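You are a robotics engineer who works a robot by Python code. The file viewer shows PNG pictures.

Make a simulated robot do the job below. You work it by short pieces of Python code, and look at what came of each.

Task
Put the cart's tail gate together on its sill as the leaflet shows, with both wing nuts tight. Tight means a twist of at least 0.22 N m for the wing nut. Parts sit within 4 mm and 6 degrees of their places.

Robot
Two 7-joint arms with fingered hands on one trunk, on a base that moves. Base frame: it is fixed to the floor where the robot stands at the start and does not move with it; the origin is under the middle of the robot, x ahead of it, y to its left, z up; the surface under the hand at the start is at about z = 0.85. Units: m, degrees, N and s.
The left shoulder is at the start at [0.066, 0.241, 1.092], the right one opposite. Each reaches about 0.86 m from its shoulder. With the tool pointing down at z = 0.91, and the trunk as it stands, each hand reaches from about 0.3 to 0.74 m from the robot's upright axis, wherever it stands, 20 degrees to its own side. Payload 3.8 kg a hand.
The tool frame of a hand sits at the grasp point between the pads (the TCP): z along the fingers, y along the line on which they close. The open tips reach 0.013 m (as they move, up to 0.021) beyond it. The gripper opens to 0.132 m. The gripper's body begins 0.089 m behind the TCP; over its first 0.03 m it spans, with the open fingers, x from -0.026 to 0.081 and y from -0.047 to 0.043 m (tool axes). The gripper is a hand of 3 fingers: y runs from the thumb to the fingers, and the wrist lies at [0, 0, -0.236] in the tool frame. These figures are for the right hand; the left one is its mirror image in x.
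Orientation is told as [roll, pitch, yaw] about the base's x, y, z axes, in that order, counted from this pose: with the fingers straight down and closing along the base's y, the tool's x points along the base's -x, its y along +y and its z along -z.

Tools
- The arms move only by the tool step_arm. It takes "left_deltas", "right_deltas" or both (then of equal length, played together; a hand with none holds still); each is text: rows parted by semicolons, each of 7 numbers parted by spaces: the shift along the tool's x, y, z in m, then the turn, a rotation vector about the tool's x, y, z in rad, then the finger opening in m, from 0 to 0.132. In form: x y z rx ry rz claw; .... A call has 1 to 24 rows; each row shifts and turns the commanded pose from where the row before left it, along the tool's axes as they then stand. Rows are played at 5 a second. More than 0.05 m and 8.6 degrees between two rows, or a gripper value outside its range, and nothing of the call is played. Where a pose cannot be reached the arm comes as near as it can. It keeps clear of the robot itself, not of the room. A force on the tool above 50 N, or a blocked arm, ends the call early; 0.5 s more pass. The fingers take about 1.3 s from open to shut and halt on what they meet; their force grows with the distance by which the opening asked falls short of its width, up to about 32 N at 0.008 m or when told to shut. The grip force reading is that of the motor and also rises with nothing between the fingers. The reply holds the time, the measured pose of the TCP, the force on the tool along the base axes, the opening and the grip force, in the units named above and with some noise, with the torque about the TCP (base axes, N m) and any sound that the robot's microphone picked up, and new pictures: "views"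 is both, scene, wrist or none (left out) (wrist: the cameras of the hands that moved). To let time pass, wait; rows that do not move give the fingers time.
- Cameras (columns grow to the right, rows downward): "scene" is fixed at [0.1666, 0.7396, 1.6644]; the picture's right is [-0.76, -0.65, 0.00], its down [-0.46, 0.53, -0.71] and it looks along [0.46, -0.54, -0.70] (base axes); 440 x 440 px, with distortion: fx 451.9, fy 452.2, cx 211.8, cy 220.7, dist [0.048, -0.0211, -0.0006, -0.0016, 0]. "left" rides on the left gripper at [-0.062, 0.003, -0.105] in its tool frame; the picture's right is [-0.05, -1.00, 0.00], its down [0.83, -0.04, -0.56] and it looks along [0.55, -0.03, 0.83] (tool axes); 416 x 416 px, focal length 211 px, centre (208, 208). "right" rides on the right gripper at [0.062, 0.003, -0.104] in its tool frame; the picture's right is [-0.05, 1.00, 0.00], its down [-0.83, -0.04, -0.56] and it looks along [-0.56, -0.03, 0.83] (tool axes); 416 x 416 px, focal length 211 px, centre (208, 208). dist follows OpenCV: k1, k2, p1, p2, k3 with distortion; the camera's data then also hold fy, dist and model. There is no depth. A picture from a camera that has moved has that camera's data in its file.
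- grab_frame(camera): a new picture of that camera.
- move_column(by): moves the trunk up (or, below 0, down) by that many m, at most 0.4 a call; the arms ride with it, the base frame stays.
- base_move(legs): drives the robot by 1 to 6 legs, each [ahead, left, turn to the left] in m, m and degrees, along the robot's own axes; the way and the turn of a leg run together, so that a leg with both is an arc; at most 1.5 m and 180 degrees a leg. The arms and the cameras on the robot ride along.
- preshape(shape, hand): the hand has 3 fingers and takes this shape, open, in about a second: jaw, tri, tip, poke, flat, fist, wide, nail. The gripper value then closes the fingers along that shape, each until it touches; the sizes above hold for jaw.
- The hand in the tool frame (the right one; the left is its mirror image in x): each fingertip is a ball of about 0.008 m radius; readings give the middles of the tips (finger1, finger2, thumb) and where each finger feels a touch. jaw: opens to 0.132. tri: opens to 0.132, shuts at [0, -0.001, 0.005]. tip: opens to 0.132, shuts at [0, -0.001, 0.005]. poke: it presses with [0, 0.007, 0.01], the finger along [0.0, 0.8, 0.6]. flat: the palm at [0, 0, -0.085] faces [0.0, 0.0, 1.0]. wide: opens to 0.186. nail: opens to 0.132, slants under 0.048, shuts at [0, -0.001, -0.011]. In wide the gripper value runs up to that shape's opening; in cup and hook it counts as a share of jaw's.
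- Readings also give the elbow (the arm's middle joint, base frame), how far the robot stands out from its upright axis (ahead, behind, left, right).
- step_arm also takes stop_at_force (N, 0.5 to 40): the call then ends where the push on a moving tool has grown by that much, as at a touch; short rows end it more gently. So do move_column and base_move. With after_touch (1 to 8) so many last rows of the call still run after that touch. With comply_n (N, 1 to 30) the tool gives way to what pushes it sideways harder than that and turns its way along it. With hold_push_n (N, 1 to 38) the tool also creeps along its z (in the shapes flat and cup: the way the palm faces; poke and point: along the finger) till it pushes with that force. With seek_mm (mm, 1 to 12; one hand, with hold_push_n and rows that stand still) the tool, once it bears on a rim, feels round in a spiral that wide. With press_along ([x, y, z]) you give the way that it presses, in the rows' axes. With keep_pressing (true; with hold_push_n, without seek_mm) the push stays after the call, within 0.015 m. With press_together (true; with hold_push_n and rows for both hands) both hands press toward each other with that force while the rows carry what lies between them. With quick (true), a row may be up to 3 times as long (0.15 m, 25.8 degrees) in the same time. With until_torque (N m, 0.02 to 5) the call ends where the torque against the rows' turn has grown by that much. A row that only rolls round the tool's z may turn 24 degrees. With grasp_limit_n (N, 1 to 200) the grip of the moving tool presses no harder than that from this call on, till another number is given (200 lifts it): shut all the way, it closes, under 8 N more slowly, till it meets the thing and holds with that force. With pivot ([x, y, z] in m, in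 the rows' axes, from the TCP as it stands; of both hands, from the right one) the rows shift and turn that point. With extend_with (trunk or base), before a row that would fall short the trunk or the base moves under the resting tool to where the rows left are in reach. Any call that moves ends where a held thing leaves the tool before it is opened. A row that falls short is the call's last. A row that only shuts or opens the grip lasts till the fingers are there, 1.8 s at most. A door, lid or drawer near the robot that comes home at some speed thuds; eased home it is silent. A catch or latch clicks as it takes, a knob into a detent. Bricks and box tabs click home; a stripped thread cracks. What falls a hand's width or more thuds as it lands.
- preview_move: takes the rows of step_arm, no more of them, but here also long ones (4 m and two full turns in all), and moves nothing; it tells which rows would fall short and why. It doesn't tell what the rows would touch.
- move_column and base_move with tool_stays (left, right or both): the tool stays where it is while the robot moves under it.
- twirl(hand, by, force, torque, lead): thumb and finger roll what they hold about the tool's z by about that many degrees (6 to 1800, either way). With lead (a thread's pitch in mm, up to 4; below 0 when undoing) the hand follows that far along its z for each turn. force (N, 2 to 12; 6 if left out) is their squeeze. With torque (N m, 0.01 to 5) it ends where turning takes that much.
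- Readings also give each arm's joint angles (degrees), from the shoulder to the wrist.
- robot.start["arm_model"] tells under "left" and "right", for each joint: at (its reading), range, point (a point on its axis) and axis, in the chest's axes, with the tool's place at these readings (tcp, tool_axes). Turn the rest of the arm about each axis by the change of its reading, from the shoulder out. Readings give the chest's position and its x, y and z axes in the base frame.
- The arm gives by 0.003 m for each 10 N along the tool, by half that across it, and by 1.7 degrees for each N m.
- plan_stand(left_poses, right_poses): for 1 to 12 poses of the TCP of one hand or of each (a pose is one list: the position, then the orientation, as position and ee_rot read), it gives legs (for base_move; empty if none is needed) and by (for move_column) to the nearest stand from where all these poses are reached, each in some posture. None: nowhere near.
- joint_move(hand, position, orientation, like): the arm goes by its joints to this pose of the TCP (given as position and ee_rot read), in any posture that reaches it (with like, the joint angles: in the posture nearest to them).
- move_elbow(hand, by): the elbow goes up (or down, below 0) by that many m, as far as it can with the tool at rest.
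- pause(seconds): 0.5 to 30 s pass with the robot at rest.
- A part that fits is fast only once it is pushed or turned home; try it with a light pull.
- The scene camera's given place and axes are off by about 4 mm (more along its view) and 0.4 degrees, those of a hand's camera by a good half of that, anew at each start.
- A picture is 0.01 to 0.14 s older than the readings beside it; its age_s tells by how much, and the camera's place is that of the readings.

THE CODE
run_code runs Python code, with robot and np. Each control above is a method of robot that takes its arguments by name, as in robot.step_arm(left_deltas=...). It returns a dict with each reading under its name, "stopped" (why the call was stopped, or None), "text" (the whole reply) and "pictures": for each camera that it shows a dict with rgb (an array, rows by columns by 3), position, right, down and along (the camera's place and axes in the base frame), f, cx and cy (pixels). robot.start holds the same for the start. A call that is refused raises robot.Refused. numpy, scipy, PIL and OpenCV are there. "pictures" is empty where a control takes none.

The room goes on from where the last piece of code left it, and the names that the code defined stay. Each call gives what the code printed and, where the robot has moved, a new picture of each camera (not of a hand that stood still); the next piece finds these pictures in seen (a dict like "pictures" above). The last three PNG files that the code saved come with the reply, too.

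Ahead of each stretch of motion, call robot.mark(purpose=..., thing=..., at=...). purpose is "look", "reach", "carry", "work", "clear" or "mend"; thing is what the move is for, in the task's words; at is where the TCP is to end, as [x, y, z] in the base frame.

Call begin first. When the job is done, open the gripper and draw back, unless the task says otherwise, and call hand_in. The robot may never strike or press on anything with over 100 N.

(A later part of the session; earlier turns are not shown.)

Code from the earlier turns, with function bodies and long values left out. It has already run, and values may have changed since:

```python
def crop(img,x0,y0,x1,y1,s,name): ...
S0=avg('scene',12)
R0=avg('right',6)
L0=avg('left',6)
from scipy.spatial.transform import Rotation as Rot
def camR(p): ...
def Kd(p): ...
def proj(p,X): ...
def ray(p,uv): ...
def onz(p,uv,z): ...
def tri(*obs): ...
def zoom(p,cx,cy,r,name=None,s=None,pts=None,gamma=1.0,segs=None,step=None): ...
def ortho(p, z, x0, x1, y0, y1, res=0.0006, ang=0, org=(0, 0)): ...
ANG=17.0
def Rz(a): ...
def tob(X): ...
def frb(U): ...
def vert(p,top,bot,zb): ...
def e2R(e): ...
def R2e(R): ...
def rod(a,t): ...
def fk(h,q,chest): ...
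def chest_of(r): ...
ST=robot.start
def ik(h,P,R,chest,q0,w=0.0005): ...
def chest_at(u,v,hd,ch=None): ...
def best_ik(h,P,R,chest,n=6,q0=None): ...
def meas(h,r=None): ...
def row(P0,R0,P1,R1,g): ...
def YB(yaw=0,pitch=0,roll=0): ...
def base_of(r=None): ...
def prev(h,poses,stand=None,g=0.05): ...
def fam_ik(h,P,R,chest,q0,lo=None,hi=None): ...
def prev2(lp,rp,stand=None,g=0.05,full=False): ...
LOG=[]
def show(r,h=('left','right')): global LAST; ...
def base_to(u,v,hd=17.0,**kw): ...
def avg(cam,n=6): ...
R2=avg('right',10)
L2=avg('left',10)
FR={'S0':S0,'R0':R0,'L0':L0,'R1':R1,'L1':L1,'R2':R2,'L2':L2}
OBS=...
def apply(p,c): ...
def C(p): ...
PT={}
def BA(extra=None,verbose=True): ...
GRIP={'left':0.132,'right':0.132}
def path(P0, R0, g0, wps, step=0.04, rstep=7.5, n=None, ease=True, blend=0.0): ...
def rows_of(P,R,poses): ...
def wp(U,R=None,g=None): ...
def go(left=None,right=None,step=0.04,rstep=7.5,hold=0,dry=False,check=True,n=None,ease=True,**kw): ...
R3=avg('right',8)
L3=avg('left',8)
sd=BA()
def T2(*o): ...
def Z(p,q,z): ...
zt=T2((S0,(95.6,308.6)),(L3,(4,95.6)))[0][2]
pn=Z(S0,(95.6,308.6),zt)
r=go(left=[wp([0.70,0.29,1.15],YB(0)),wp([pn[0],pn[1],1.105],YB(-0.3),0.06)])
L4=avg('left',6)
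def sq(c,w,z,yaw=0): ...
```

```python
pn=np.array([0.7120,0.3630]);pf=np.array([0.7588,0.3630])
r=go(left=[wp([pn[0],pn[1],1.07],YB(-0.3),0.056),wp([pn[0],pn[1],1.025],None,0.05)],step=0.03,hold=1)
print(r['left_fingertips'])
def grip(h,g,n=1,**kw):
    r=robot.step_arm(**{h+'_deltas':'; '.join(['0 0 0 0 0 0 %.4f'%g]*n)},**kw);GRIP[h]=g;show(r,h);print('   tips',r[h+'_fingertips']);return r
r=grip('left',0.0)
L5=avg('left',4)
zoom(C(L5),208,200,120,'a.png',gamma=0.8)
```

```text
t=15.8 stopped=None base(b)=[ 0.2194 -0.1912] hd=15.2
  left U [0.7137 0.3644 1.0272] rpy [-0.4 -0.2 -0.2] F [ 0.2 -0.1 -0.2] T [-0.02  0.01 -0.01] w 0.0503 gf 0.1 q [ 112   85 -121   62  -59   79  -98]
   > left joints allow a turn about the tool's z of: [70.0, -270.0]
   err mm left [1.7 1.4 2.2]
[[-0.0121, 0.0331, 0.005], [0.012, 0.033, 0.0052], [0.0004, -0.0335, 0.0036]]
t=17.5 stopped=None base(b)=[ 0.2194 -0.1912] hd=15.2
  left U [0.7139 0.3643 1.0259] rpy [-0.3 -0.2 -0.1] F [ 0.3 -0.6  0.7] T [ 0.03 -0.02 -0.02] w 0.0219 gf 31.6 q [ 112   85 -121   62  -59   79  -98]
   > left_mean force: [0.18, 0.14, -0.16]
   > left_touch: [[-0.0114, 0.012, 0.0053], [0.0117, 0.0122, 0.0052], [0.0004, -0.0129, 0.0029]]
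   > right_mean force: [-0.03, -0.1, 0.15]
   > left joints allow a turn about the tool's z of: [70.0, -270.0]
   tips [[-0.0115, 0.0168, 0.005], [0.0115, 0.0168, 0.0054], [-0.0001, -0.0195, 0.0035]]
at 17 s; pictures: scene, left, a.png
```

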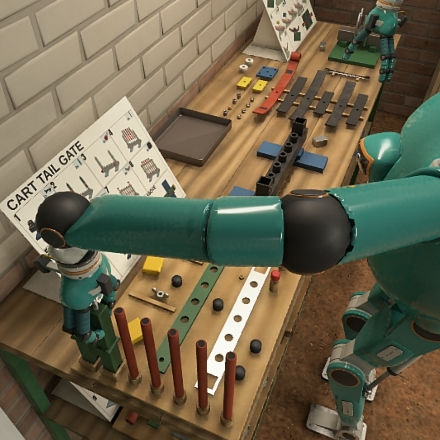

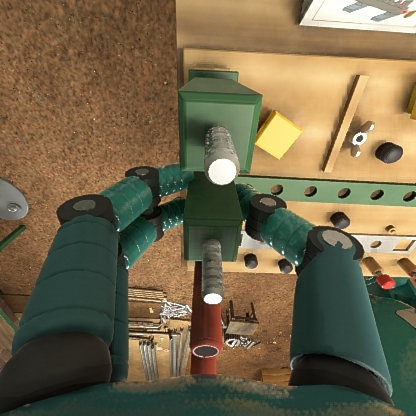

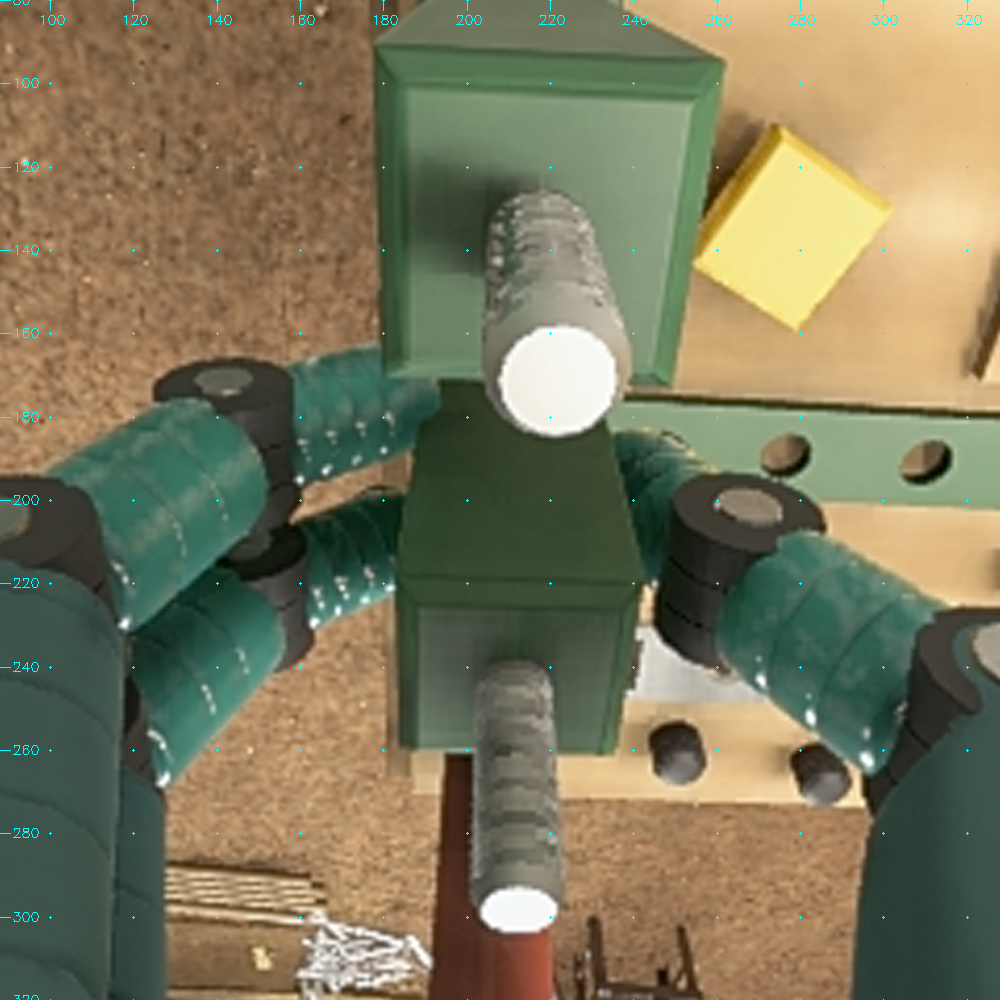

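```python
MOUNT={}
for h in('left','right'):
    P,R=meas(h,ST);p=ST['pictures'][h];MOUNT[h]=(R.T@(p['position']-P),camR(p)@R);print(h,MOUNT[h][0],MOUNT[h][1])
P,R=meas('left');p=seen['left'];print(R.T@(p['position']-P),camR(p)@R)
FR['L4']=L4
sockR=np.array([0.6043,-0.4475]);sockL=np.array([0.6054,-0.1593])
P,R=meas('left');U=tob(P)
W=[wp([U[0],U[1],1.06],R),wp([U[0],0.30,1.095],R),wp([0.66,-0.05,1.15],YB(-0.3)),wp([sockR[0],sockR[1]+0.03,1.148],YB(-0.3)),wp([sockR[0],sockR[1],1.142])]
pl=go(left=W,step=0.045,dry=True)
```

```text
left [-0.0623  0.0019 -0.1042] [[-0.0504 -0.9987 -0.0021]
 [ 0.831  -0.0408 -0.5547]
 [ 0.554  -0.0297  0.832 ]]
right [ 0.0637  0.0055 -0.1034] [[-0.0533  0.9986  0.0016]
 [-0.8301 -0.0435 -0.5559]
 [-0.5551 -0.031   0.8312]]
[-0.062   0.0022 -0.1044] [[-0.0508 -0.9987  0.0016]
 [ 0.8297 -0.0431 -0.5565]
 [ 0.5559 -0.0269  0.8308]]
21 rows; preview: left hand would fall short: row 21 (row 21: the arm is stretched; short by 0.004 m and 0.0 degrees; the last pose is in reach with the trunk moved by -0.05 m; with extend_with the robot looks for a place from which the rows are in reach)
at 17 s; pictures: scene
```

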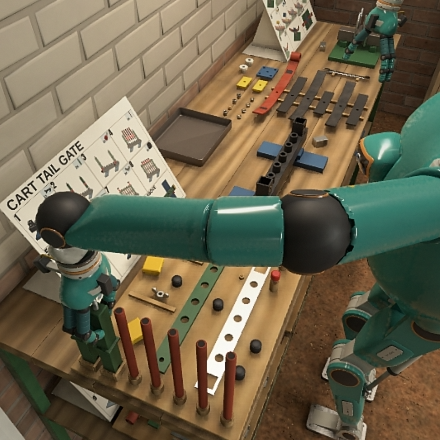

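```python
for nm,p,h,r in [('R0',R0,'right',ST),('R2',R2,'right',LOG[0]),('R3',R3,'right',LOG[1]),('R3',R3,'right',LOG[2]),('R3',R3,'right',LOG[3]),('R3',R3,'right',LOG[4]),('R3',R3,'right',LOG[5]),('L0',L0,'left',ST),('L2',L2,'left',LOG[0]),('L3',L3,'left',LOG[2]),('L4',L4,'left',LOG[3]),('L5',L5,'left',LOG[5])]:
    P,R=meas(h,r);Pf,Rf,_=fk(h,r[h+'_joint angles'],chest_of(r))
    print(nm,R.T@(p['position']-P),Rf.T@(p['position']-Pf),(camR(p)@R)[2],(camR(p)@R)[0])
```

```text
R0 [ 0.0637  0.0055 -0.1034] [ 0.0638  0.0032 -0.1037] [-0.5551 -0.031   0.8312] [-0.0533  0.9986  0.0016]
R2 [ 0.0635  0.0029 -0.1044] [ 0.0642  0.0035 -0.104 ] [-0.555  -0.0283  0.8314] [-0.0503  0.9987  0.0004]
R3 [ 0.0612  0.0036 -0.1031] [ 0.0616  0.0034 -0.1025] [-0.5541 -0.0263  0.8321] [-0.0498  0.9988 -0.0016]
R3 [ 0.062   0.004  -0.1029] [ 0.0621  0.0048 -0.1038] [-0.557  -0.0278  0.8301] [-0.0498  0.9988 -0.    ]
R3 [ 0.0616  0.0037 -0.1027] [ 0.0607  0.0044 -0.1031] [-0.5555 -0.0278  0.8311] [-0.0498  0.9988  0.0001]
R3 [ 0.0617  0.0037 -0.1028] [ 0.0613  0.0041 -0.102 ] [-0.5555 -0.0278  0.8311] [-0.0498  0.9988  0.0001]
R3 [ 0.063   0.0041 -0.1025] [ 0.0618  0.004  -0.1022] [-0.557  -0.0278  0.8301] [-0.0498  0.9988 -0.    ]
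L0 [-0.0623  0.0019 -0.1042] [-0.0616  0.0011 -0.1042] [ 0.554  -0.0297  0.832 ] [-0.0504 -0.9987 -0.0021]
L2 [-0.0626  0.0027 -0.1051] [-0.0625  0.0029 -0.1052] [ 0.5561 -0.0299  0.8306] [-0.0522 -0.9986 -0.001 ]
L3 [-0.0628  0.002  -0.1053] [-0.0622  0.0027 -0.1058] [ 0.5526 -0.0297  0.8329] [-0.0533 -0.9986 -0.0003]
L4 [-0.0633  0.0035 -0.106 ] [-0.0645  0.0045 -0.1058] [ 0.5534 -0.0277  0.8325] [-0.0531 -0.9986  0.002 ]
L5 [-0.062   0.0022 -0.1044] [-0.0624  0.0034 -0.1041] [ 0.5559 -0.0269  0.8308] [-0.0508 -0.9987  0.0016]
at 17 s; pictures: none, as the robot has not moved
```

```python
def mk(rt,al):
    al=np.array(al)/np.linalg.norm(al);rt=np.array(rt)-al*np.dot(rt,al);rt/=np.linalg.norm(rt);return np.array([rt,np.cross(al,rt),al])
MOUNT={'left':(np.array([-0.0624,0.0027,-0.1048]),mk([-0.052,-0.9986,0],[0.5553,-0.029,0.8312])),
       'right':(np.array([0.0624,0.0032,-0.1038]),mk([-0.0515,0.9986,0],[-0.5553,-0.029,0.8312]))}
def tcp_of(p):
    t,M=MOUNT[p['cam']];R=camR(p).T@M;return np.array(p['position'])-R@t,R
def now(h):
    p=dict(robot.grab_frame(camera=h)['pictures'][h]);p['cam']=h;return tcp_of(p)
def fmt(P,R): return '%s %s'%(tob(P),R2e(Rz(-ANG)@R).round(2))
for p in(L3,L4,L5,R3): print(fmt(*tcp_of(p)))
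CMD={}
def go(left=None,right=None,step=0.04,rstep=7.5,hold=0,dry=False,check=True,n=None,ease=True,base='auto',**kw):
    W={h:w for h,w in (('left',left),('right',right)) if w};pl={};st={}
    for h,w in W.items():
        P,R=now(h)
        if h in CMD:
            dp=CMD[h][0]-P;dr=np.degrees(Rot.from_matrix(CMD[h][1]@R.T).as_rotvec())
            if not dry: print('   cmd-now',h,(tob(dp)*1000).round(1),tob(dr).round(2))
            if base=='cmd': P,R=CMD[h]
        st[h]=(P,R);ww=[];Rl=R
        for a in w: Rl=Rl if a[1] is None else a[1];ww.append((a[0],Rl,a[2]))
        W[h]=ww;pl[h]=path(P,R,GRIP[h],ww,step,rstep,n,ease)
    N=max(len(p) for p in pl.values())
    for h in W:
        if len(pl[h])<N: pl[h]=path(*st[h],GRIP[h],W[h],step,rstep,N,ease)
        pl[h]+= [pl[h][-1]]*hold
    rows={h:rows_of(*st[h],pl[h]) for h in W};N+=hold
    if check and N<=24:
        t=robot.preview_move(**{h+'_deltas':'; '.join(rows[h]) for h in W})['text']
        t=' | '.join(l for l in t.split('\n') if 'fingertips' not in l)
        if dry or 'fall short' in t:
            print(N,'rows; preview:',t)
            if not dry: raise RuntimeError('not moved')
    if dry: return pl
    for i in range(0,N,24):
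        r=robot.step_arm(**{h+'_deltas':'; '.join(rows[h][i:i+24]) for h in W},**kw)
        if r['stopped']: break
    show(r,tuple(W))
    for h in W:
        GRIP[h]=pl[h][-1][2];CMD[h]=pl[h][-1][:2];P,R=now(h)
        print('   now',h,fmt(P,R),'err mm',(tob(P-pl[h][-1][0])*1000).round(1))
        if r['stopped'] or kw.get('hold_push_n') or kw.get('comply_n'): CMD.pop(h)
    return r
robot.mark(purpose="carry",thing="post",at=list(frb([*sockR,1.09])))
P,R=now('left');U=tob(P);Pg1=(P,R)
r=go(left=[wp([U[0],U[1],1.06],R),wp([U[0],0.30,1.095],R),wp([0.66,-0.05,1.15],YB(-0.3)),wp([sockR[0],sockR[1]+0.08,1.145],YB(-0.3))],step=0.045)
r=base_to(0.22,-0.27,15.2);CMD.clear()
print(fmt(*now('left')),fmt(*now('right')))
L6=avg('left',6);R6=avg('right',6)
zoom(C(L6),208,140,70,'a.png',gamma=0.7)
zoom(C(R6),240,260,90,'b.png',gamma=0.7)
```

```text
[0.6807 0.1695 1.1799] [-0.   -0.08 -0.13]
[0.7109 0.3627 1.1057] [ 0.23  0.07 -0.14]
[0.7135 0.3641 1.0255] [-0.21 -0.16 -0.17]
[ 0.4798 -0.5992  1.0806] [  0.19 -10.11  54.81]
t=22.0 stopped=None base(b)=[ 0.2195 -0.1912] hd=15.2
  left U [ 0.6034 -0.372   1.1423] rpy [ 0.2 -0.3 -0.2] F [-0.1  0.1 -3.1] T [-0.01 -0.02 -0.01] w 0.0217 gf 32.3 q [ 140   11 -101   59  -40   84  -21]
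   > left_touch: [[-0.012, 0.012, 0.0046], [0.0112, 0.0123, 0.0049], [-0.0008, -0.0132, 0.003]]
   > left joints allow a turn about the tool's z of: [160.0, -220.0]
   now left [ 0.6038 -0.3723  1.1435] [ 0.15 -0.33 -0.3 ] err mm [-0.5 -4.8 -1.5]
t=23.8 stopped=None base(b)=[ 0.2222 -0.2681] hd=15.3
  left U [ 0.6047 -0.449   1.1436] rpy [ 0.2 -0.2 -0.1] F [ 0.3  0.  -3.1] T [ 0.02 -0.01  0.  ] w 0.0217 gf 32.4 q [ 140   11 -101   59  -40   84  -21]
  right U [ 0.4801 -0.6769  1.0807] rpy [  0.2 -10.1  54.7] F [-0.5 -1.  -0.4] T [-0.02 -0.02 -0.02] w 0.1319 gf 0.1 q [  67  128  -54  128  124  -74 -127]
   > left_touch: [[-0.0118, 0.0124, 0.0051], [0.011, 0.0121, 0.0053], [-0.0002, -0.0134, 0.0031]]
[ 0.604  -0.4486  1.1426] [ 0.26 -0.34 -0.14] [ 0.4797 -0.6777  1.0797] [  0.26 -10.01  54.75]
at 24 s; pictures: scene, right, left, a.png, b.png
```

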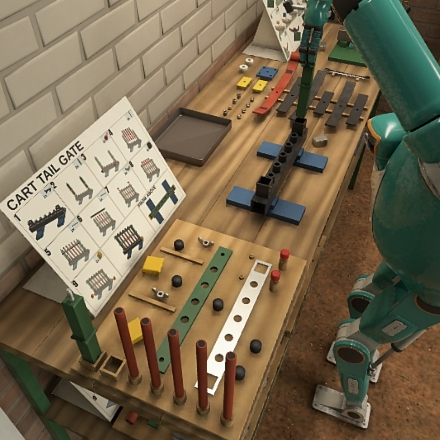

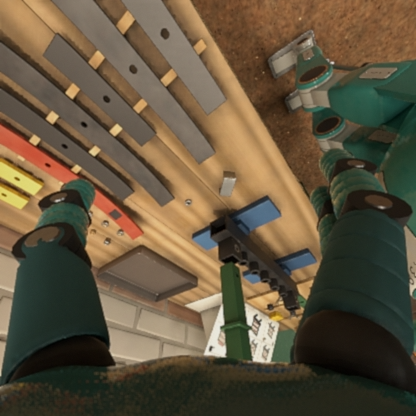

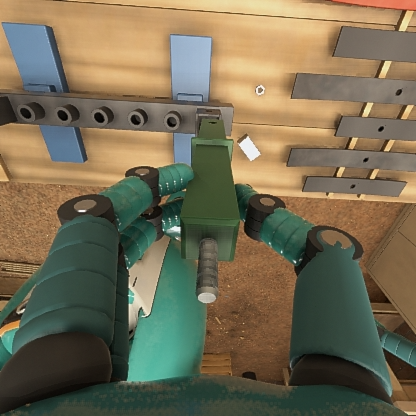

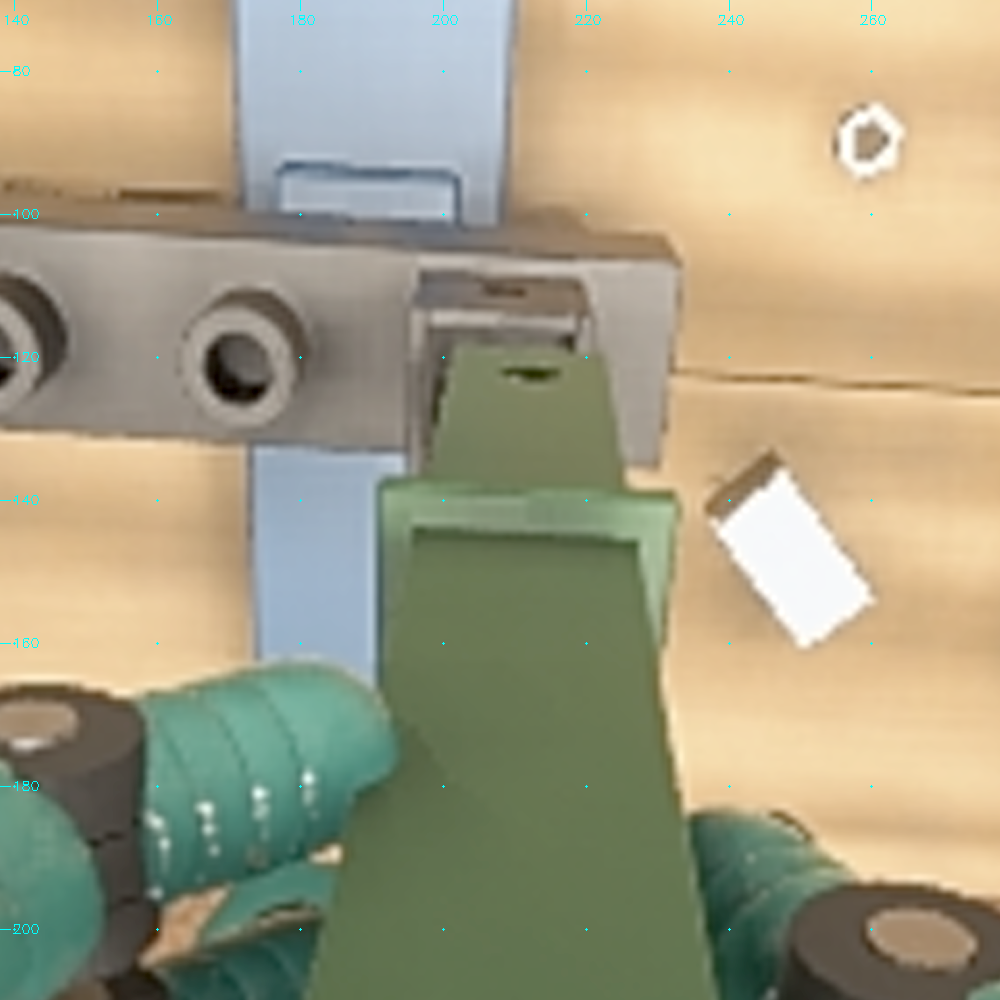

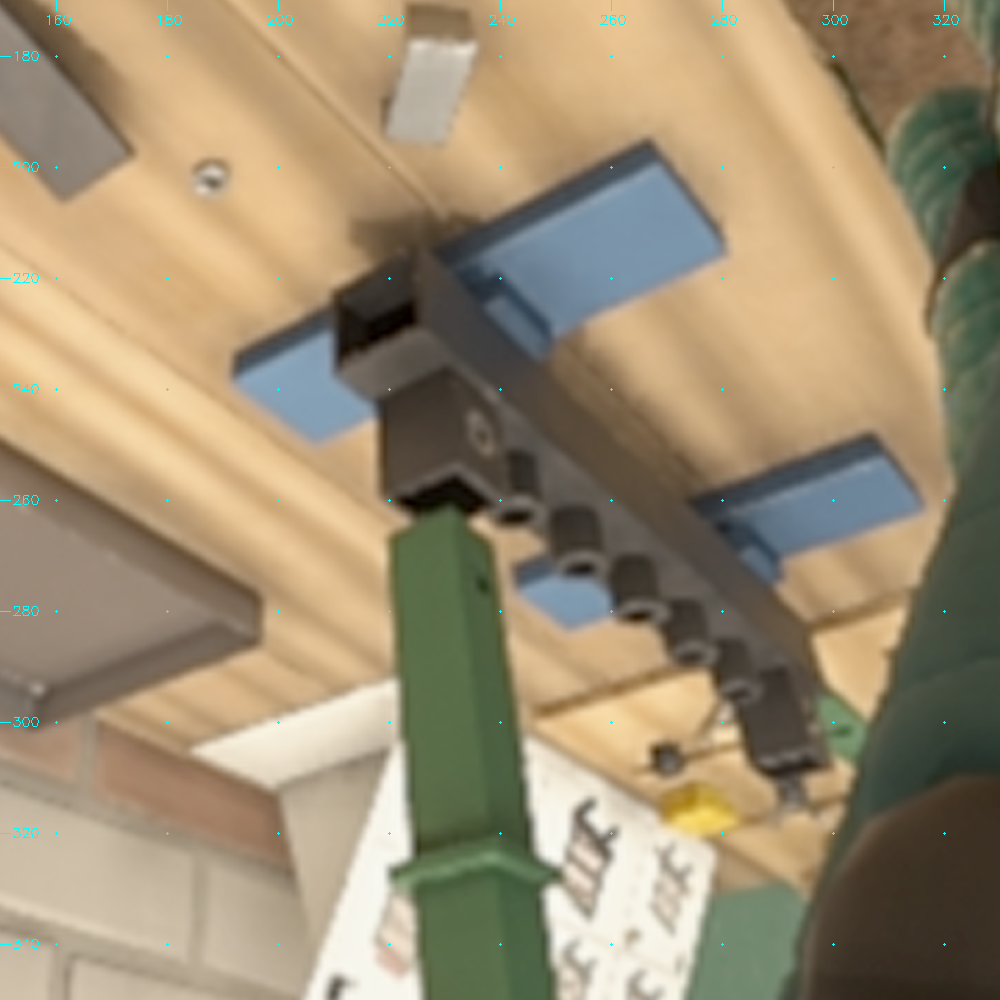

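```python
zoom(C(L6),208,120,24,'a.png',gamma=0.7)
zoom(C(L6),110,115,90,'b.png',gamma=0.6)
zoom(C(R6),232,260,26,'c.png',gamma=0.6)
```

```text
at 24 s; pictures: a.png, b.png, c.png
```

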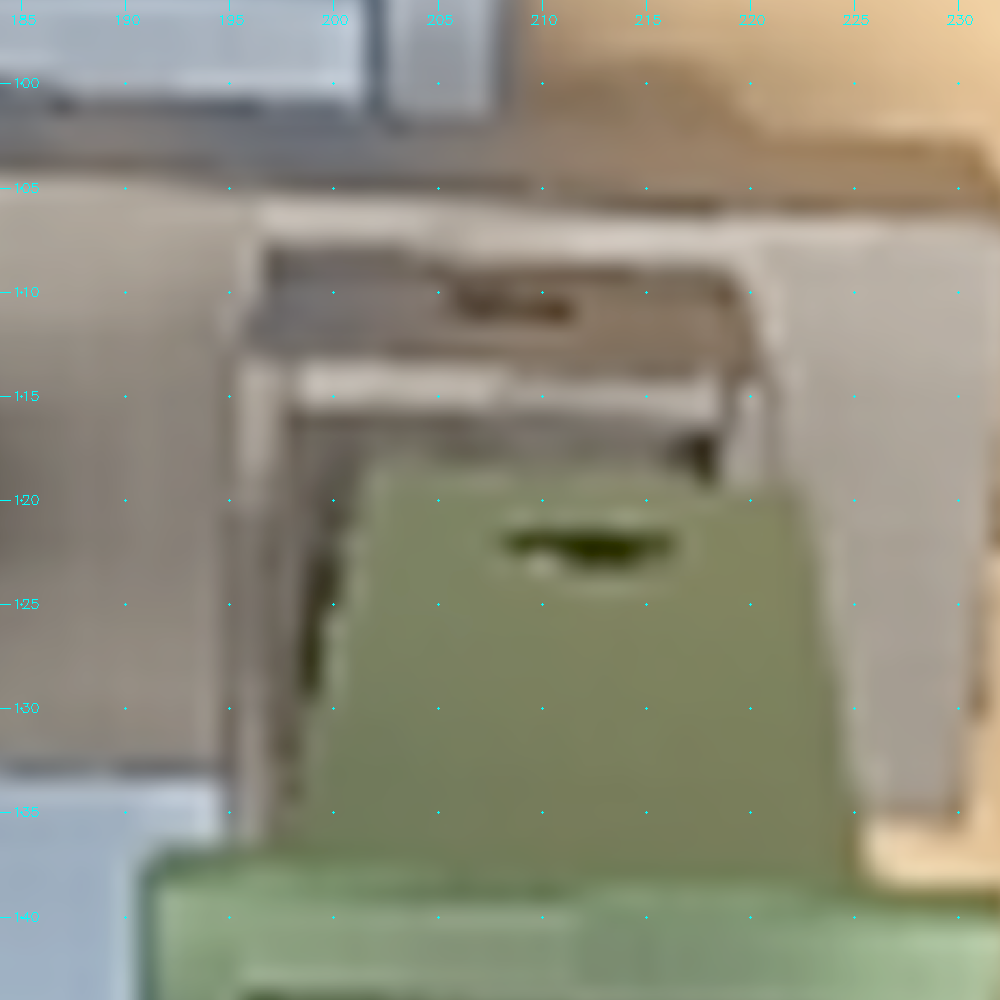

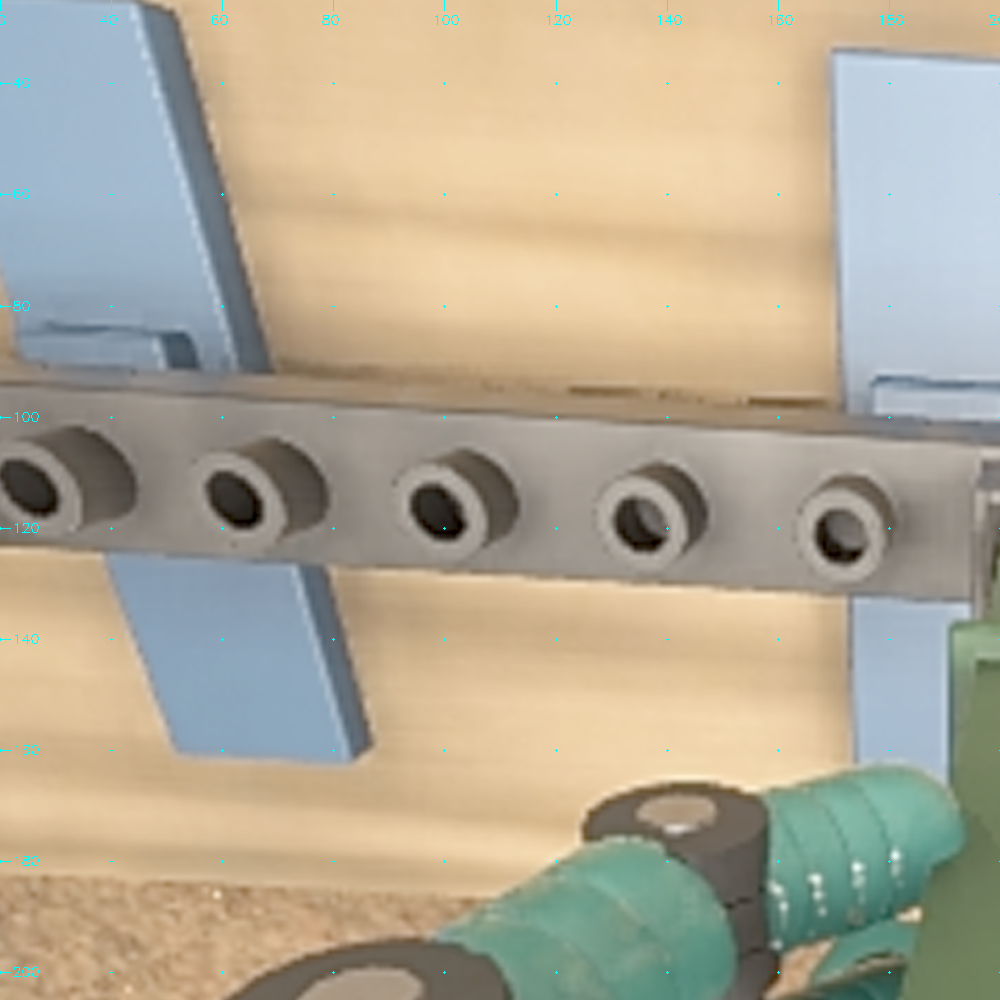

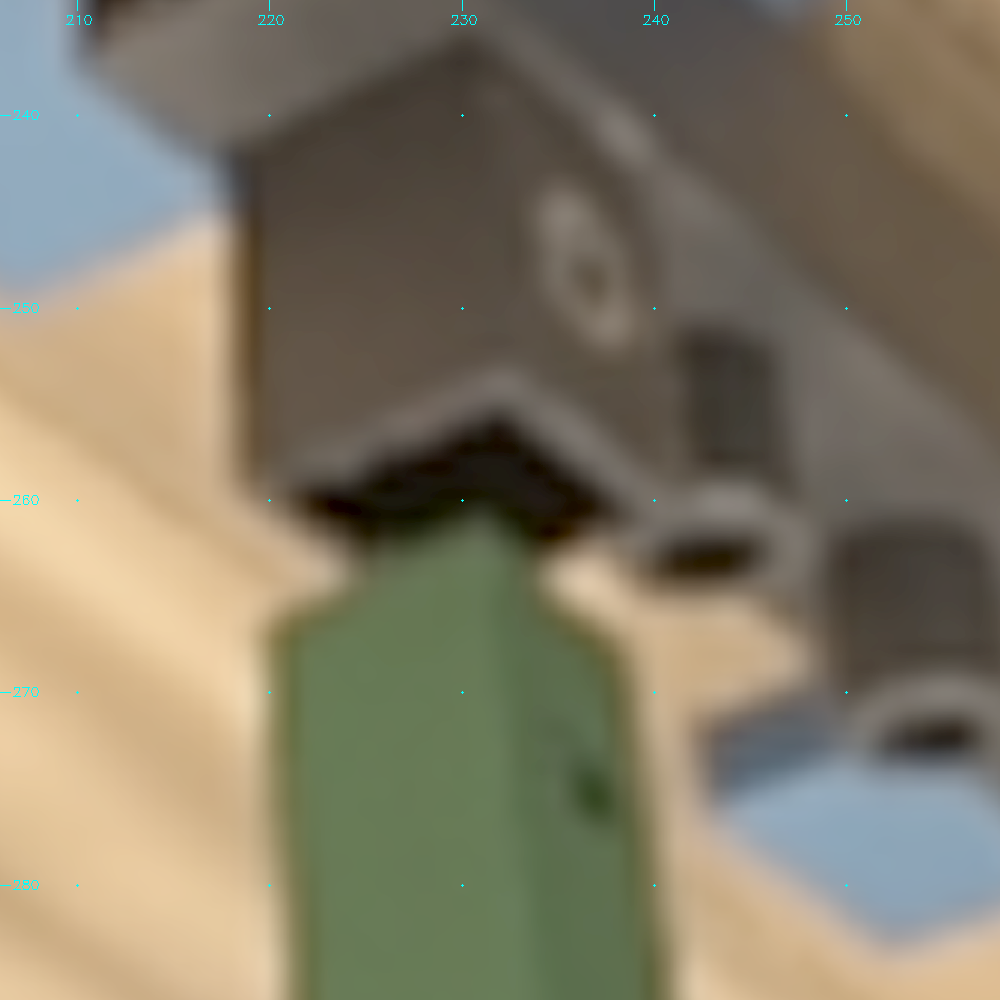

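```python
FR['L6']=L6;FR['R6']=R6
OBS['L6']=dict(cup1=(25.2,112.7),cup2=(62.2,114.8),cup3=(98.9,116.8),cup4=(135.1,119.1),cup5=(171.2,121.4),Rc=(195.3,113.0),Rd=(221.2,114.4),Re2=(233.4,106.7),Re1=(230.2,135.5),hexn=(259.7,89.6))
OBS['R6']=dict(cup5=(243,262.6),cup4=(254.4,272.4),cup3=(265.4,280.4),cup2=(274.8,287.8),ring2=(236.4,248.2),Rd=(218.4,258.8),Ra=(232,252.8),hexn=(187.8,201.9))
OBS['R3'].update(Rd=(190,238.2),Ra=(204.6,230.4),Rc=(202,247),hexn=(160,178.2),Re2=(182,213.8),Re1=(198,203.4))
OBS['L4']=dict(gh6=(235.8,162.6),gh5=(264.4,163.9),gh4=(292.4,165.3),gh3=(320.2,166.8),wh5=(254.4,210.2),wc3=(218.6,201))
sd=BA()
for n in ['cup1','cup2','cup3','cup4','cup5','Ra','Rc','Rd','Re1','Re2','ring','ring2','sa','sb','sc','sd']: print(n,tob(PT[n]),sd[n].round(1))
zb=now('left')[0][2]-(1.0255-0.861)+0.002
print('post',Z(L6,(201.8,118.2),zb),Z(L6,(222.2,119.4),zb))
print('sock inner',Z(L6,(197.9,115.8),0.9635),Z(L6,(218.6,116.9),0.9635))
print('tri corner',T2((L6,(222.2,119.4)),(R6,(220.2,266.6))))
print('collar',Z(L6,(191,136.9),zb+0.095),Z(L6,(233,139),zb+0.095))
```

```text
scene [ 0.7  1.2 -5.9] [0.04 0.44 0.35] sd [2.4 2.4 1.9] [0.13 0.13 0.12]
left [ 0.4 -1.5  1.2] [0.1  0.05 0.03] sd [1.  1.3 1.7] [0.14 0.12 0.08]
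right [0.9 3.2 2.5] [0.39 0.   0.08] sd [1.  1.4 1.6] [0.11 0.11 0.1 ]
S0 rms 0.29 [('boardc2', array([-0.2, -1.4]))] 
R0 rms 0.27 [] [-0.2  0.2 -0. ]
L0 rms 0.38 [] [-0.3 -0.1 -0.2]
R1 rms 0.30 [('se1', array([-0.9, -0.2]))] [ 0.1 -0.5  0. ]
L1 rms 0.22 [] [-0.3  0.3  0.1]
R2 rms 0.24 [] [-0.1  0.1  0.1]
L2 rms 0.24 [('wc2', array([ 1.2, -0.1]))] [ 0.2 -0.4  0.2]
L3 rms 0.16 [] [-0.1  0.2 -0.1]
R3 rms 0.29 [('Re1', array([1.1, 0.1]))] [ 0.  -0.1 -0.1]
L6 rms 0.17 [] [ 0.2 -0.2 -0. ]
R6 rms 0.22 [] [ 0.2  0.3 -0. ]
L4 rms 0.41 [('wc3', array([ 1.1, -0.7]))] [0.2 0.2 0.1]
cup1 [ 0.6059 -0.2081  0.946 ] [1.  1.  1.9]
cup2 [ 0.6056 -0.2561  0.9464] [1.  1.  1.9]
cup3 [ 0.6055 -0.3041  0.9465] [1. 1. 2.]
cup4 [ 0.6055 -0.352   0.9471] [1. 1. 2.]
cup5 [ 0.6049 -0.3998  0.947 ] [1.  0.9 2. ]
Ra [ 0.5939 -0.4584  0.9588] [1.7 4.1 3.8]
Rc [ 0.6198 -0.4326  0.9645] [0.9 0.9 2.1]
Rd [ 0.6197 -0.4643  0.9644] [0.9 0.9 2. ]
Re1 [ 0.5852 -0.4835  0.9236] [1.1 1.  2.2]
Re2 [ 0.6235 -0.483   0.923 ] [0.9 0.9 2.1]
ring [ 0.5904 -0.1591  0.9445] [2.8 1.2 2.7]
ring2 [ 0.5898 -0.4478  0.9451] [1.6 4.4 4.1]
sa [ 0.5905 -0.1738  0.9637] [1.  1.  1.9]
sb [ 0.5904 -0.1431  0.9639] [0.9 0.9 1.9]
sc [ 0.6223 -0.1432  0.9633] [1.  0.9 2. ]
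sd [ 0.6221 -0.1746  0.9642] [1.  0.9 2. ]
post [ 0.6167 -0.4407  0.9801] [ 0.6166 -0.4648  0.9801]
sock inner [ 0.6161 -0.4353  0.9635] [ 0.6161 -0.4612  0.9635]
tri corner (array([ 0.6167, -0.4649,  0.98  ]), [array([ 0.1, -0.2]), array([0.1, 0. ])])
collar [ 0.6201 -0.4348  1.0751] [ 0.6201 -0.4682  1.0751]
at 24 s; pictures: none, as the robot has not moved
```

```python
def place(off,U,R,g=None): return (frb(U)-R@off,R,g)   # waypoint that puts the tool-frame point off at U
P,R=now('left');off=R.T@(frb([0.6042,-0.45275,0.978])-P);print(off)
sockR=np.array([0.6039,-0.4483]);Rt=YB(-0.3,0.05,1.1)
r=go(left=[place(off,[*sockR,0.970],Rt),place(off,[*sockR,0.918],Rt)],step=0.006,stop_at_force=5)
P,R=now('left');print('foot',tob(P+R@off))
```

```text
[ 0.0007 -0.0049  0.1646]
t=26.9 stopped=stopped in row 12 (left hand): the force on the tool changed by as much as was asked; the commanded pose now lies on the row's line, as far along as the tool got base(b)=[ 0.2222 -0.2683] hd=15.3
  left U [ 0.6052 -0.4461  1.0904] rpy [ 1.   0.1 -0.2] F [-0.2 -0.4 -1.7] T [ 0.02  0.01 -0.01] w 0.0217 gf 32.4 q [ 136   10 -102   64  -42   78  -18]
   > left_touch: [[-0.0124, 0.0126, 0.0052], [0.0111, 0.0122, 0.0052], [-0.0003, -0.0139, 0.0031]]
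   > left joints allow a turn about the tool's z of: [160.0, -220.0]
   > stopped in row 12 (left hand): the force on the tool changed by as much as was asked; the commanded pose now lies on the row's line, as far along as the tool got
   now left [ 0.6058 -0.4466  1.0898] [ 0.95  0.05 -0.21] err mm [ 1.  -0.   7.2]
foot [ 0.6049 -0.4487  0.9252]
at 27 s; pictures: scene, left
```

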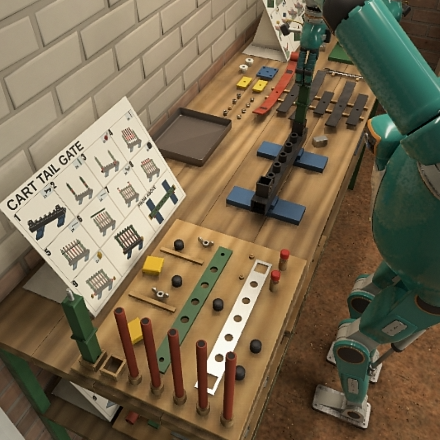

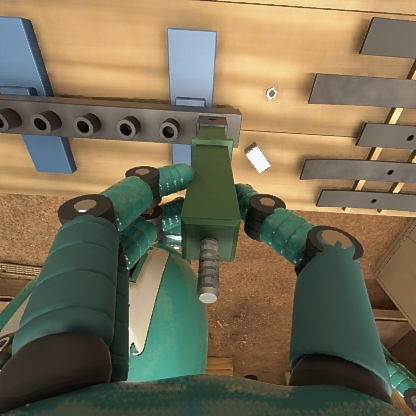

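```python
robot.mark(purpose="work",thing="post",at=list(frb([*sockR,1.088])))
def push(h,N,n=4,g=None,**kw):
    g=GRIP[h] if g is None else g
    r=robot.step_arm(**{h+'_deltas':'; '.join(['0 0 0 0 0 0 %.4f'%g]*n)},hold_push_n=N,**kw);show(r,h);CMD.pop(h,None);print('   now',fmt(*now(h)));return r
r=push('left',12,4)
P,R=now('left');print('foot',tob(P+R@off))
R7=avg('right',4);zoom(C(R7),235,270,60,'a.png',gamma=0.6)
```

```text
t=27.9 stopped=None base(b)=[ 0.2222 -0.2683] hd=15.3
  left U [ 0.6049 -0.4467  1.0894] rpy [ 0.6  0.  -0.1] F [-0.4  0.2  9.6] T [ 0.05 -0.01  0.  ] w 0.0218 gf 32.0 q [ 136   10 -102   64  -43   78  -18]
   > left_mean force: [-0.09, 0.04, 6.49]
   > left_touch: [[-0.0123, 0.0119, 0.0046], [0.0111, 0.0115, 0.0048], [0.0002, -0.0122, 0.0027]]
   > right_mean force: [-0.1, 0.06, 0.11]
   > left joints allow a turn about the tool's z of: [160.0, -220.0]
   now [ 0.6047 -0.4456  1.0893] [ 0.81 -0.01 -0.09]
foot [ 0.604  -0.4481  0.9246]
at 28 s; pictures: scene, a.png
```

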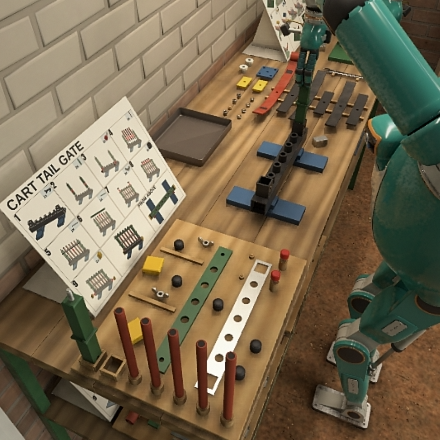

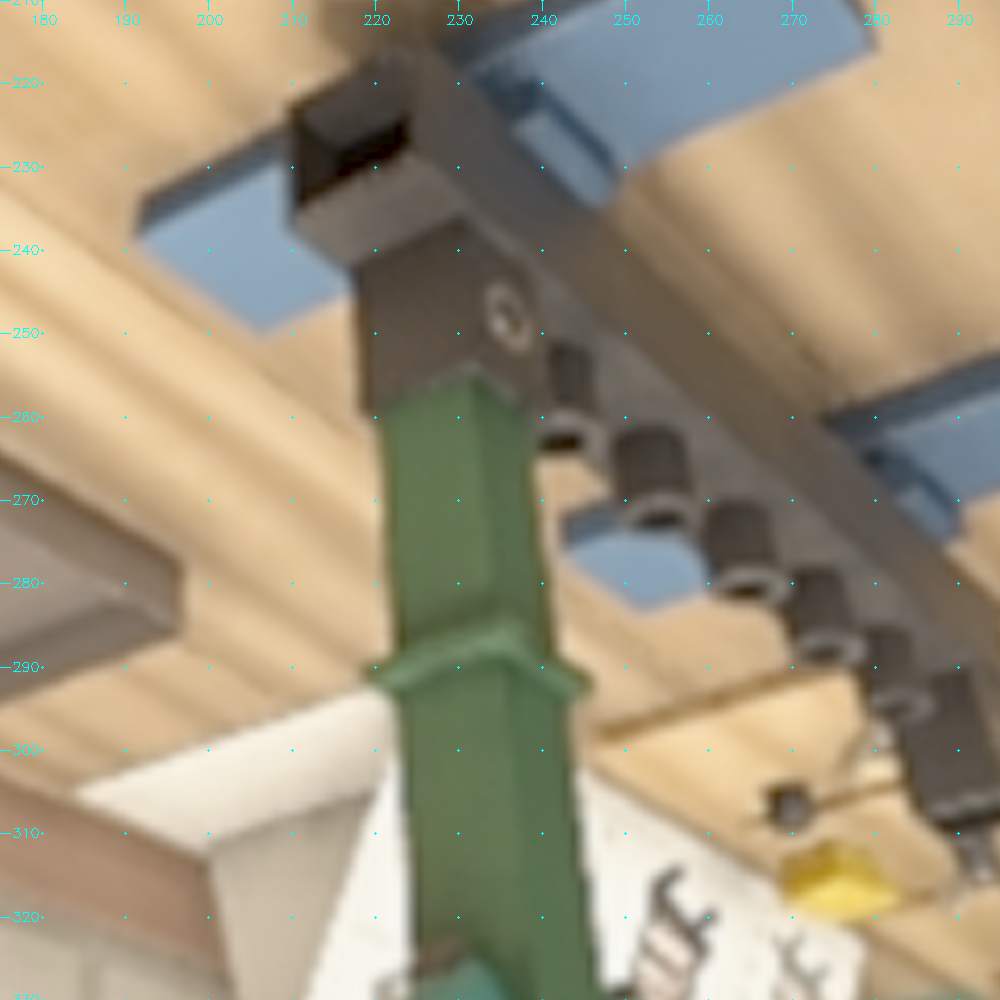

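```python
def release(h,g,up,R1=None,more=[],n_open=3,**kw):
    # open, then draw back along the tool by 'up', then on along 'more', all in one call
    P,R=now(h);rows=['0 0 0 0 0 0 %.4f'%g]*n_open
    w=[(P-R[:,2]*up,R if R1 is None else R1,g)]
    for a in more: w.append((a[0],w[-1][1] if a[1] is None else a[1],a[2]))
    pl=path(P,R,g,w,kw.pop('step',0.045),7.5);rows+=rows_of(P,R,pl)
    for i in range(0,len(rows),24):
        t=robot.preview_move(**{h+'_deltas':'; '.join(rows[i:i+24])})['text']
        if 'fall short' in t: print(t);raise RuntimeError('not moved')
        r=robot.step_arm(**{h+'_deltas':'; '.join(rows[i:i+24])},**kw)
        if r['stopped']: break
    GRIP[h]=pl[-1][2];CMD[h]=pl[-1][:2];show(r,h);P,R=now(h);print('   now',fmt(P,R),'err',(tob(P-pl[-1][0])*1000).round(1));return r
robot.mark(purpose="clear",thing="post",at=list(frb([0.62,-0.36,1.175])))
r=release('left',0.05,0.075,YB(-0.3),[wp([0.62,-0.38,1.175])])
robot.mark(purpose="reach",thing="second post",at=list(frb([*pf,1.025])))
r=base_to(0.22,-0.13,15.3);CMD.clear()
r=go(left=[wp([0.72,0.2,1.15],YB(-0.3)),wp([pf[0],pf[1],1.10],YB(-0.3),0.052)],step=0.045)
L8=avg('left',4)
zoom(C(L8),208,150,80,'a.png',segs=[sq(pf,0.025,1.058)],gamma=0.8)
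```

```text
t=31.8 stopped=None base(b)=[ 0.2222 -0.2683] hd=15.3
  left U [ 0.62   -0.38    1.1708] rpy [ 0.2  0.2 -0.7] F [ 0.5 -0.3 -0.3] T [-0.03  0.01  0.01] w 0.0503 gf 0.0 q [ 141   23 -101   70  -41   84  -23]
   > left joints allow a turn about the tool's z of: [160.0, -220.0]
   now [ 0.6208 -0.3808  1.1705] [ 0.3   0.17 -0.51] err [ 0.8 -0.8 -4.5]
t=34.1 stopped=None base(b)=[ 0.2205 -0.1303] hd=15.2
  left U [ 0.6181 -0.2383  1.17  ] rpy [ 0.3  0.2 -0.3] F [-0.7  0.9 -0.9] T [ 0.03  0.01 -0.01] w 0.0503 gf 0.1 q [ 141   23 -101   70  -41   84  -23]
  right U [ 0.4797 -0.5368  1.0807] rpy [ 0.2 -9.9 55. ] F [-0.1  0.1  0.3] T [0.03 0.01 0.  ] w 0.1319 gf 0.1 q [  68  129  -54  128  125  -74 -127]
t=37.5 stopped=None base(b)=[ 0.2206 -0.1302] hd=15.2
  left U [0.7609 0.3624 1.1008] rpy [-0.1  0.3 -0.5] F [-0.   0.5  0.1] T [ 0.04 -0.01 -0.03] w 0.052 gf 0.1 q [ 115   74 -114   51  -60   91  -94]
   > left joints allow a turn about the tool's z of: [80.0, -270.0]
   now left [0.7606 0.3613 1.1013] [-0.12  0.26 -0.42] err mm [ 1.8 -1.7  1.3]
at 37 s; pictures: scene, right, left, a.png
```

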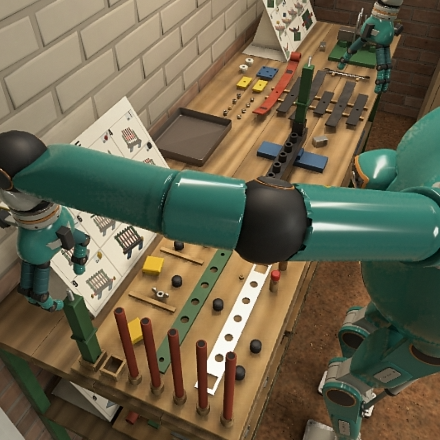

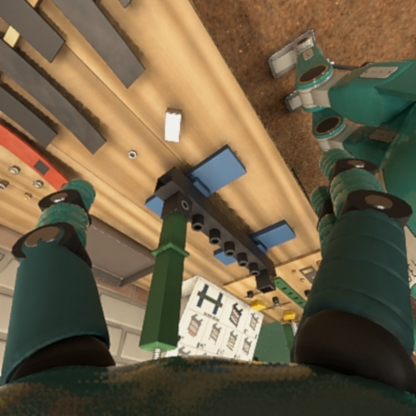

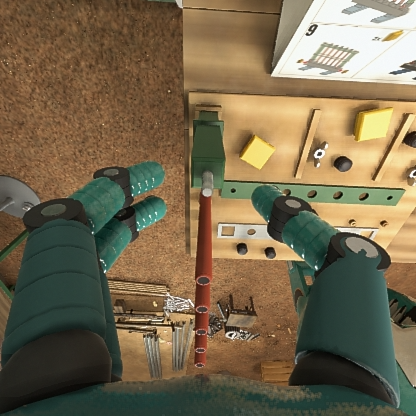

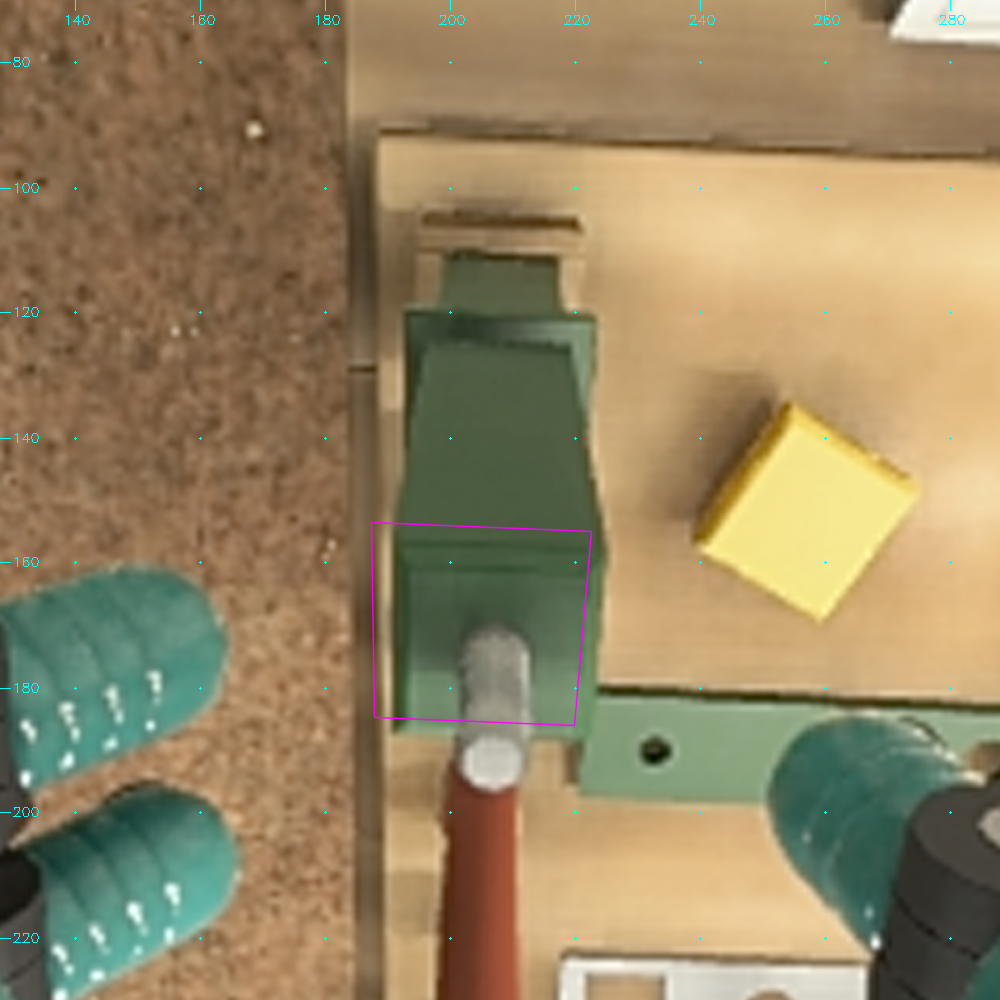

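```python
def intool(p,X):
    P,R=tcp_of(p);return R.T@(frb(X)-P)
for p,q in [(L5,[(183.4,218.4),(241.5,220.6),(235.5,261),(184,260)]),(L5,[(178,90),(262,94),(248.6,172),(180,170)]),(L4,[(191.2,68.6),(232.4,71),(228.6,116.4),(191.4,114.6)]),(L8,[(191,156),(225,157.6),(222.6,188.6),(190.8,187.2)])]:
    X=np.array([Z(p,a,1.0575) for a in q]);print(X.mean(0),np.linalg.norm(X-np.roll(X,1,0),axis=1),intool(p,X.mean(0)))
print(fmt(*tcp_of(L8)),fmt(*now('left')))
```

```text
[0.7106 0.3618 1.0575] [0.0251 0.0245 0.0246 0.025 ] [ 0.0028 -0.0024 -0.032 ]
[0.7575 0.3625 1.0575] [0.0253 0.0249 0.0251 0.0249] [-0.0442 -0.0015 -0.0318]
[0.7594 0.3627 1.0575] [0.0255 0.0247 0.0254 0.0248] [-0.0485 -0.0001  0.0481]
[0.7566 0.3607 1.0575] [0.0254 0.0245 0.0254 0.025 ] [ 0.0038 -0.0005  0.0438]
[0.7606 0.3613 1.1013] [-0.12  0.26 -0.42] [0.7606 0.3613 1.1013] [-0.12  0.26 -0.42]
at 37 s; pictures: none, as the robot has not moved
```

```python
r=go(left=[wp([0.7566,0.362,1.07],YB(-0.3),0.05),wp([0.7566,0.362,1.025],None,0.046)],step=0.03)
r=grip('left',0.0)
P,R=now('left');U=tob(P);zg=U[2];print(fmt(P,R))
assert abs(r['left_gripper_width']-0.022)<0.002 and len(r['left_touch'])>=3
sockL=np.array([0.6062,-0.1587])
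robot.mark(purpose="carry",thing="second post",at=list(frb([*sockL,1.09])))
r=go(left=[wp([U[0],U[1],1.06],R),wp([U[0]-0.005,0.30,1.095],R),wp([0.66,0.0,1.145],YB(-0.3)),wp([sockL[0],sockL[1],1.143])],step=0.045)
L9=avg('left',6);R9=avg('right',4)
zoom(C(L9),208,120,30,'a.png',gamma=0.7)
zoom(C(L9),280,115,100,'b.png',gamma=0.6)
```

```text
cmd-now left [-1.8  1.7 -1.3] [ 0.12 -0.26  0.12]
t=38.8 stopped=None base(b)=[ 0.2205 -0.1301] hd=15.2
  left U [0.756  0.3632 1.0229] rpy [ 0.  -0.3 -0.5] F [-0.1  1.   0. ] T [0.02 0.04 0.01] w 0.0467 gf 0.0 q [ 110   77 -116   61  -59   79  -91]
   > left joints allow a turn about the tool's z of: [80.0, -270.0]
   now left [0.7557 0.3643 1.0238] [ 0.01 -0.3  -0.36] err mm [-0.9  2.3 -1.2]
t=40.3 stopped=None base(b)=[ 0.2206 -0.1302] hd=15.2
  left U [0.756  0.3634 1.0224] rpy [-0.  -0.2 -0.5] F [ 0.4 -0.7  0.9] T [0.02 0.   0.02] w 0.0218 gf 32.0 q [ 110   77 -116   61  -59   79  -91]
   > left_mean force: [-0.15, 0.06, 0.36]
   > left_touch: [[-0.0107, 0.0119, 0.0053], [0.0092, 0.0123, 0.0044], [-0.0002, -0.0137, 0.0024]]
   > right_mean force: [-0.08, 0.05, -0.12]
   > left joints allow a turn about the tool's z of: [80.0, -270.0]
   tips [[-0.0115, 0.018, 0.0048], [0.0126, 0.0164, 0.0046], [0.0, -0.0189, 0.0034]]
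[0.7563 0.3634 1.0217] [-0.11 -0.31 -0.39]
   cmd-now left [ 0.3 -1.4  3.3] [0.12 0.31 0.09]
t=43.8 stopped=None base(b)=[ 0.2206 -0.1302] hd=15.2
  left U [ 0.6084 -0.1602  1.1443] rpy [ 0.1  0.1 -0.3] F [ 0.4 -0.2 -3.3] T [0. 0. 0.] w 0.0182 gf 32.2 q [ 140   38 -103   91  -45   77  -20]
   > left_touch: [[-0.0104, 0.0148, 0.0054], [0.006, 0.0054, 0.0047], [-0.001, -0.0092, 0.003]]
   > left joints allow a turn about the tool's z of: [170.0, -220.0]
   now left [ 0.6072 -0.1606  1.1452] [ 0.17  0.1  -0.23] err mm [ 1.  -1.9  2.2]
at 44 s; pictures: scene, left, a.png, b.png
```

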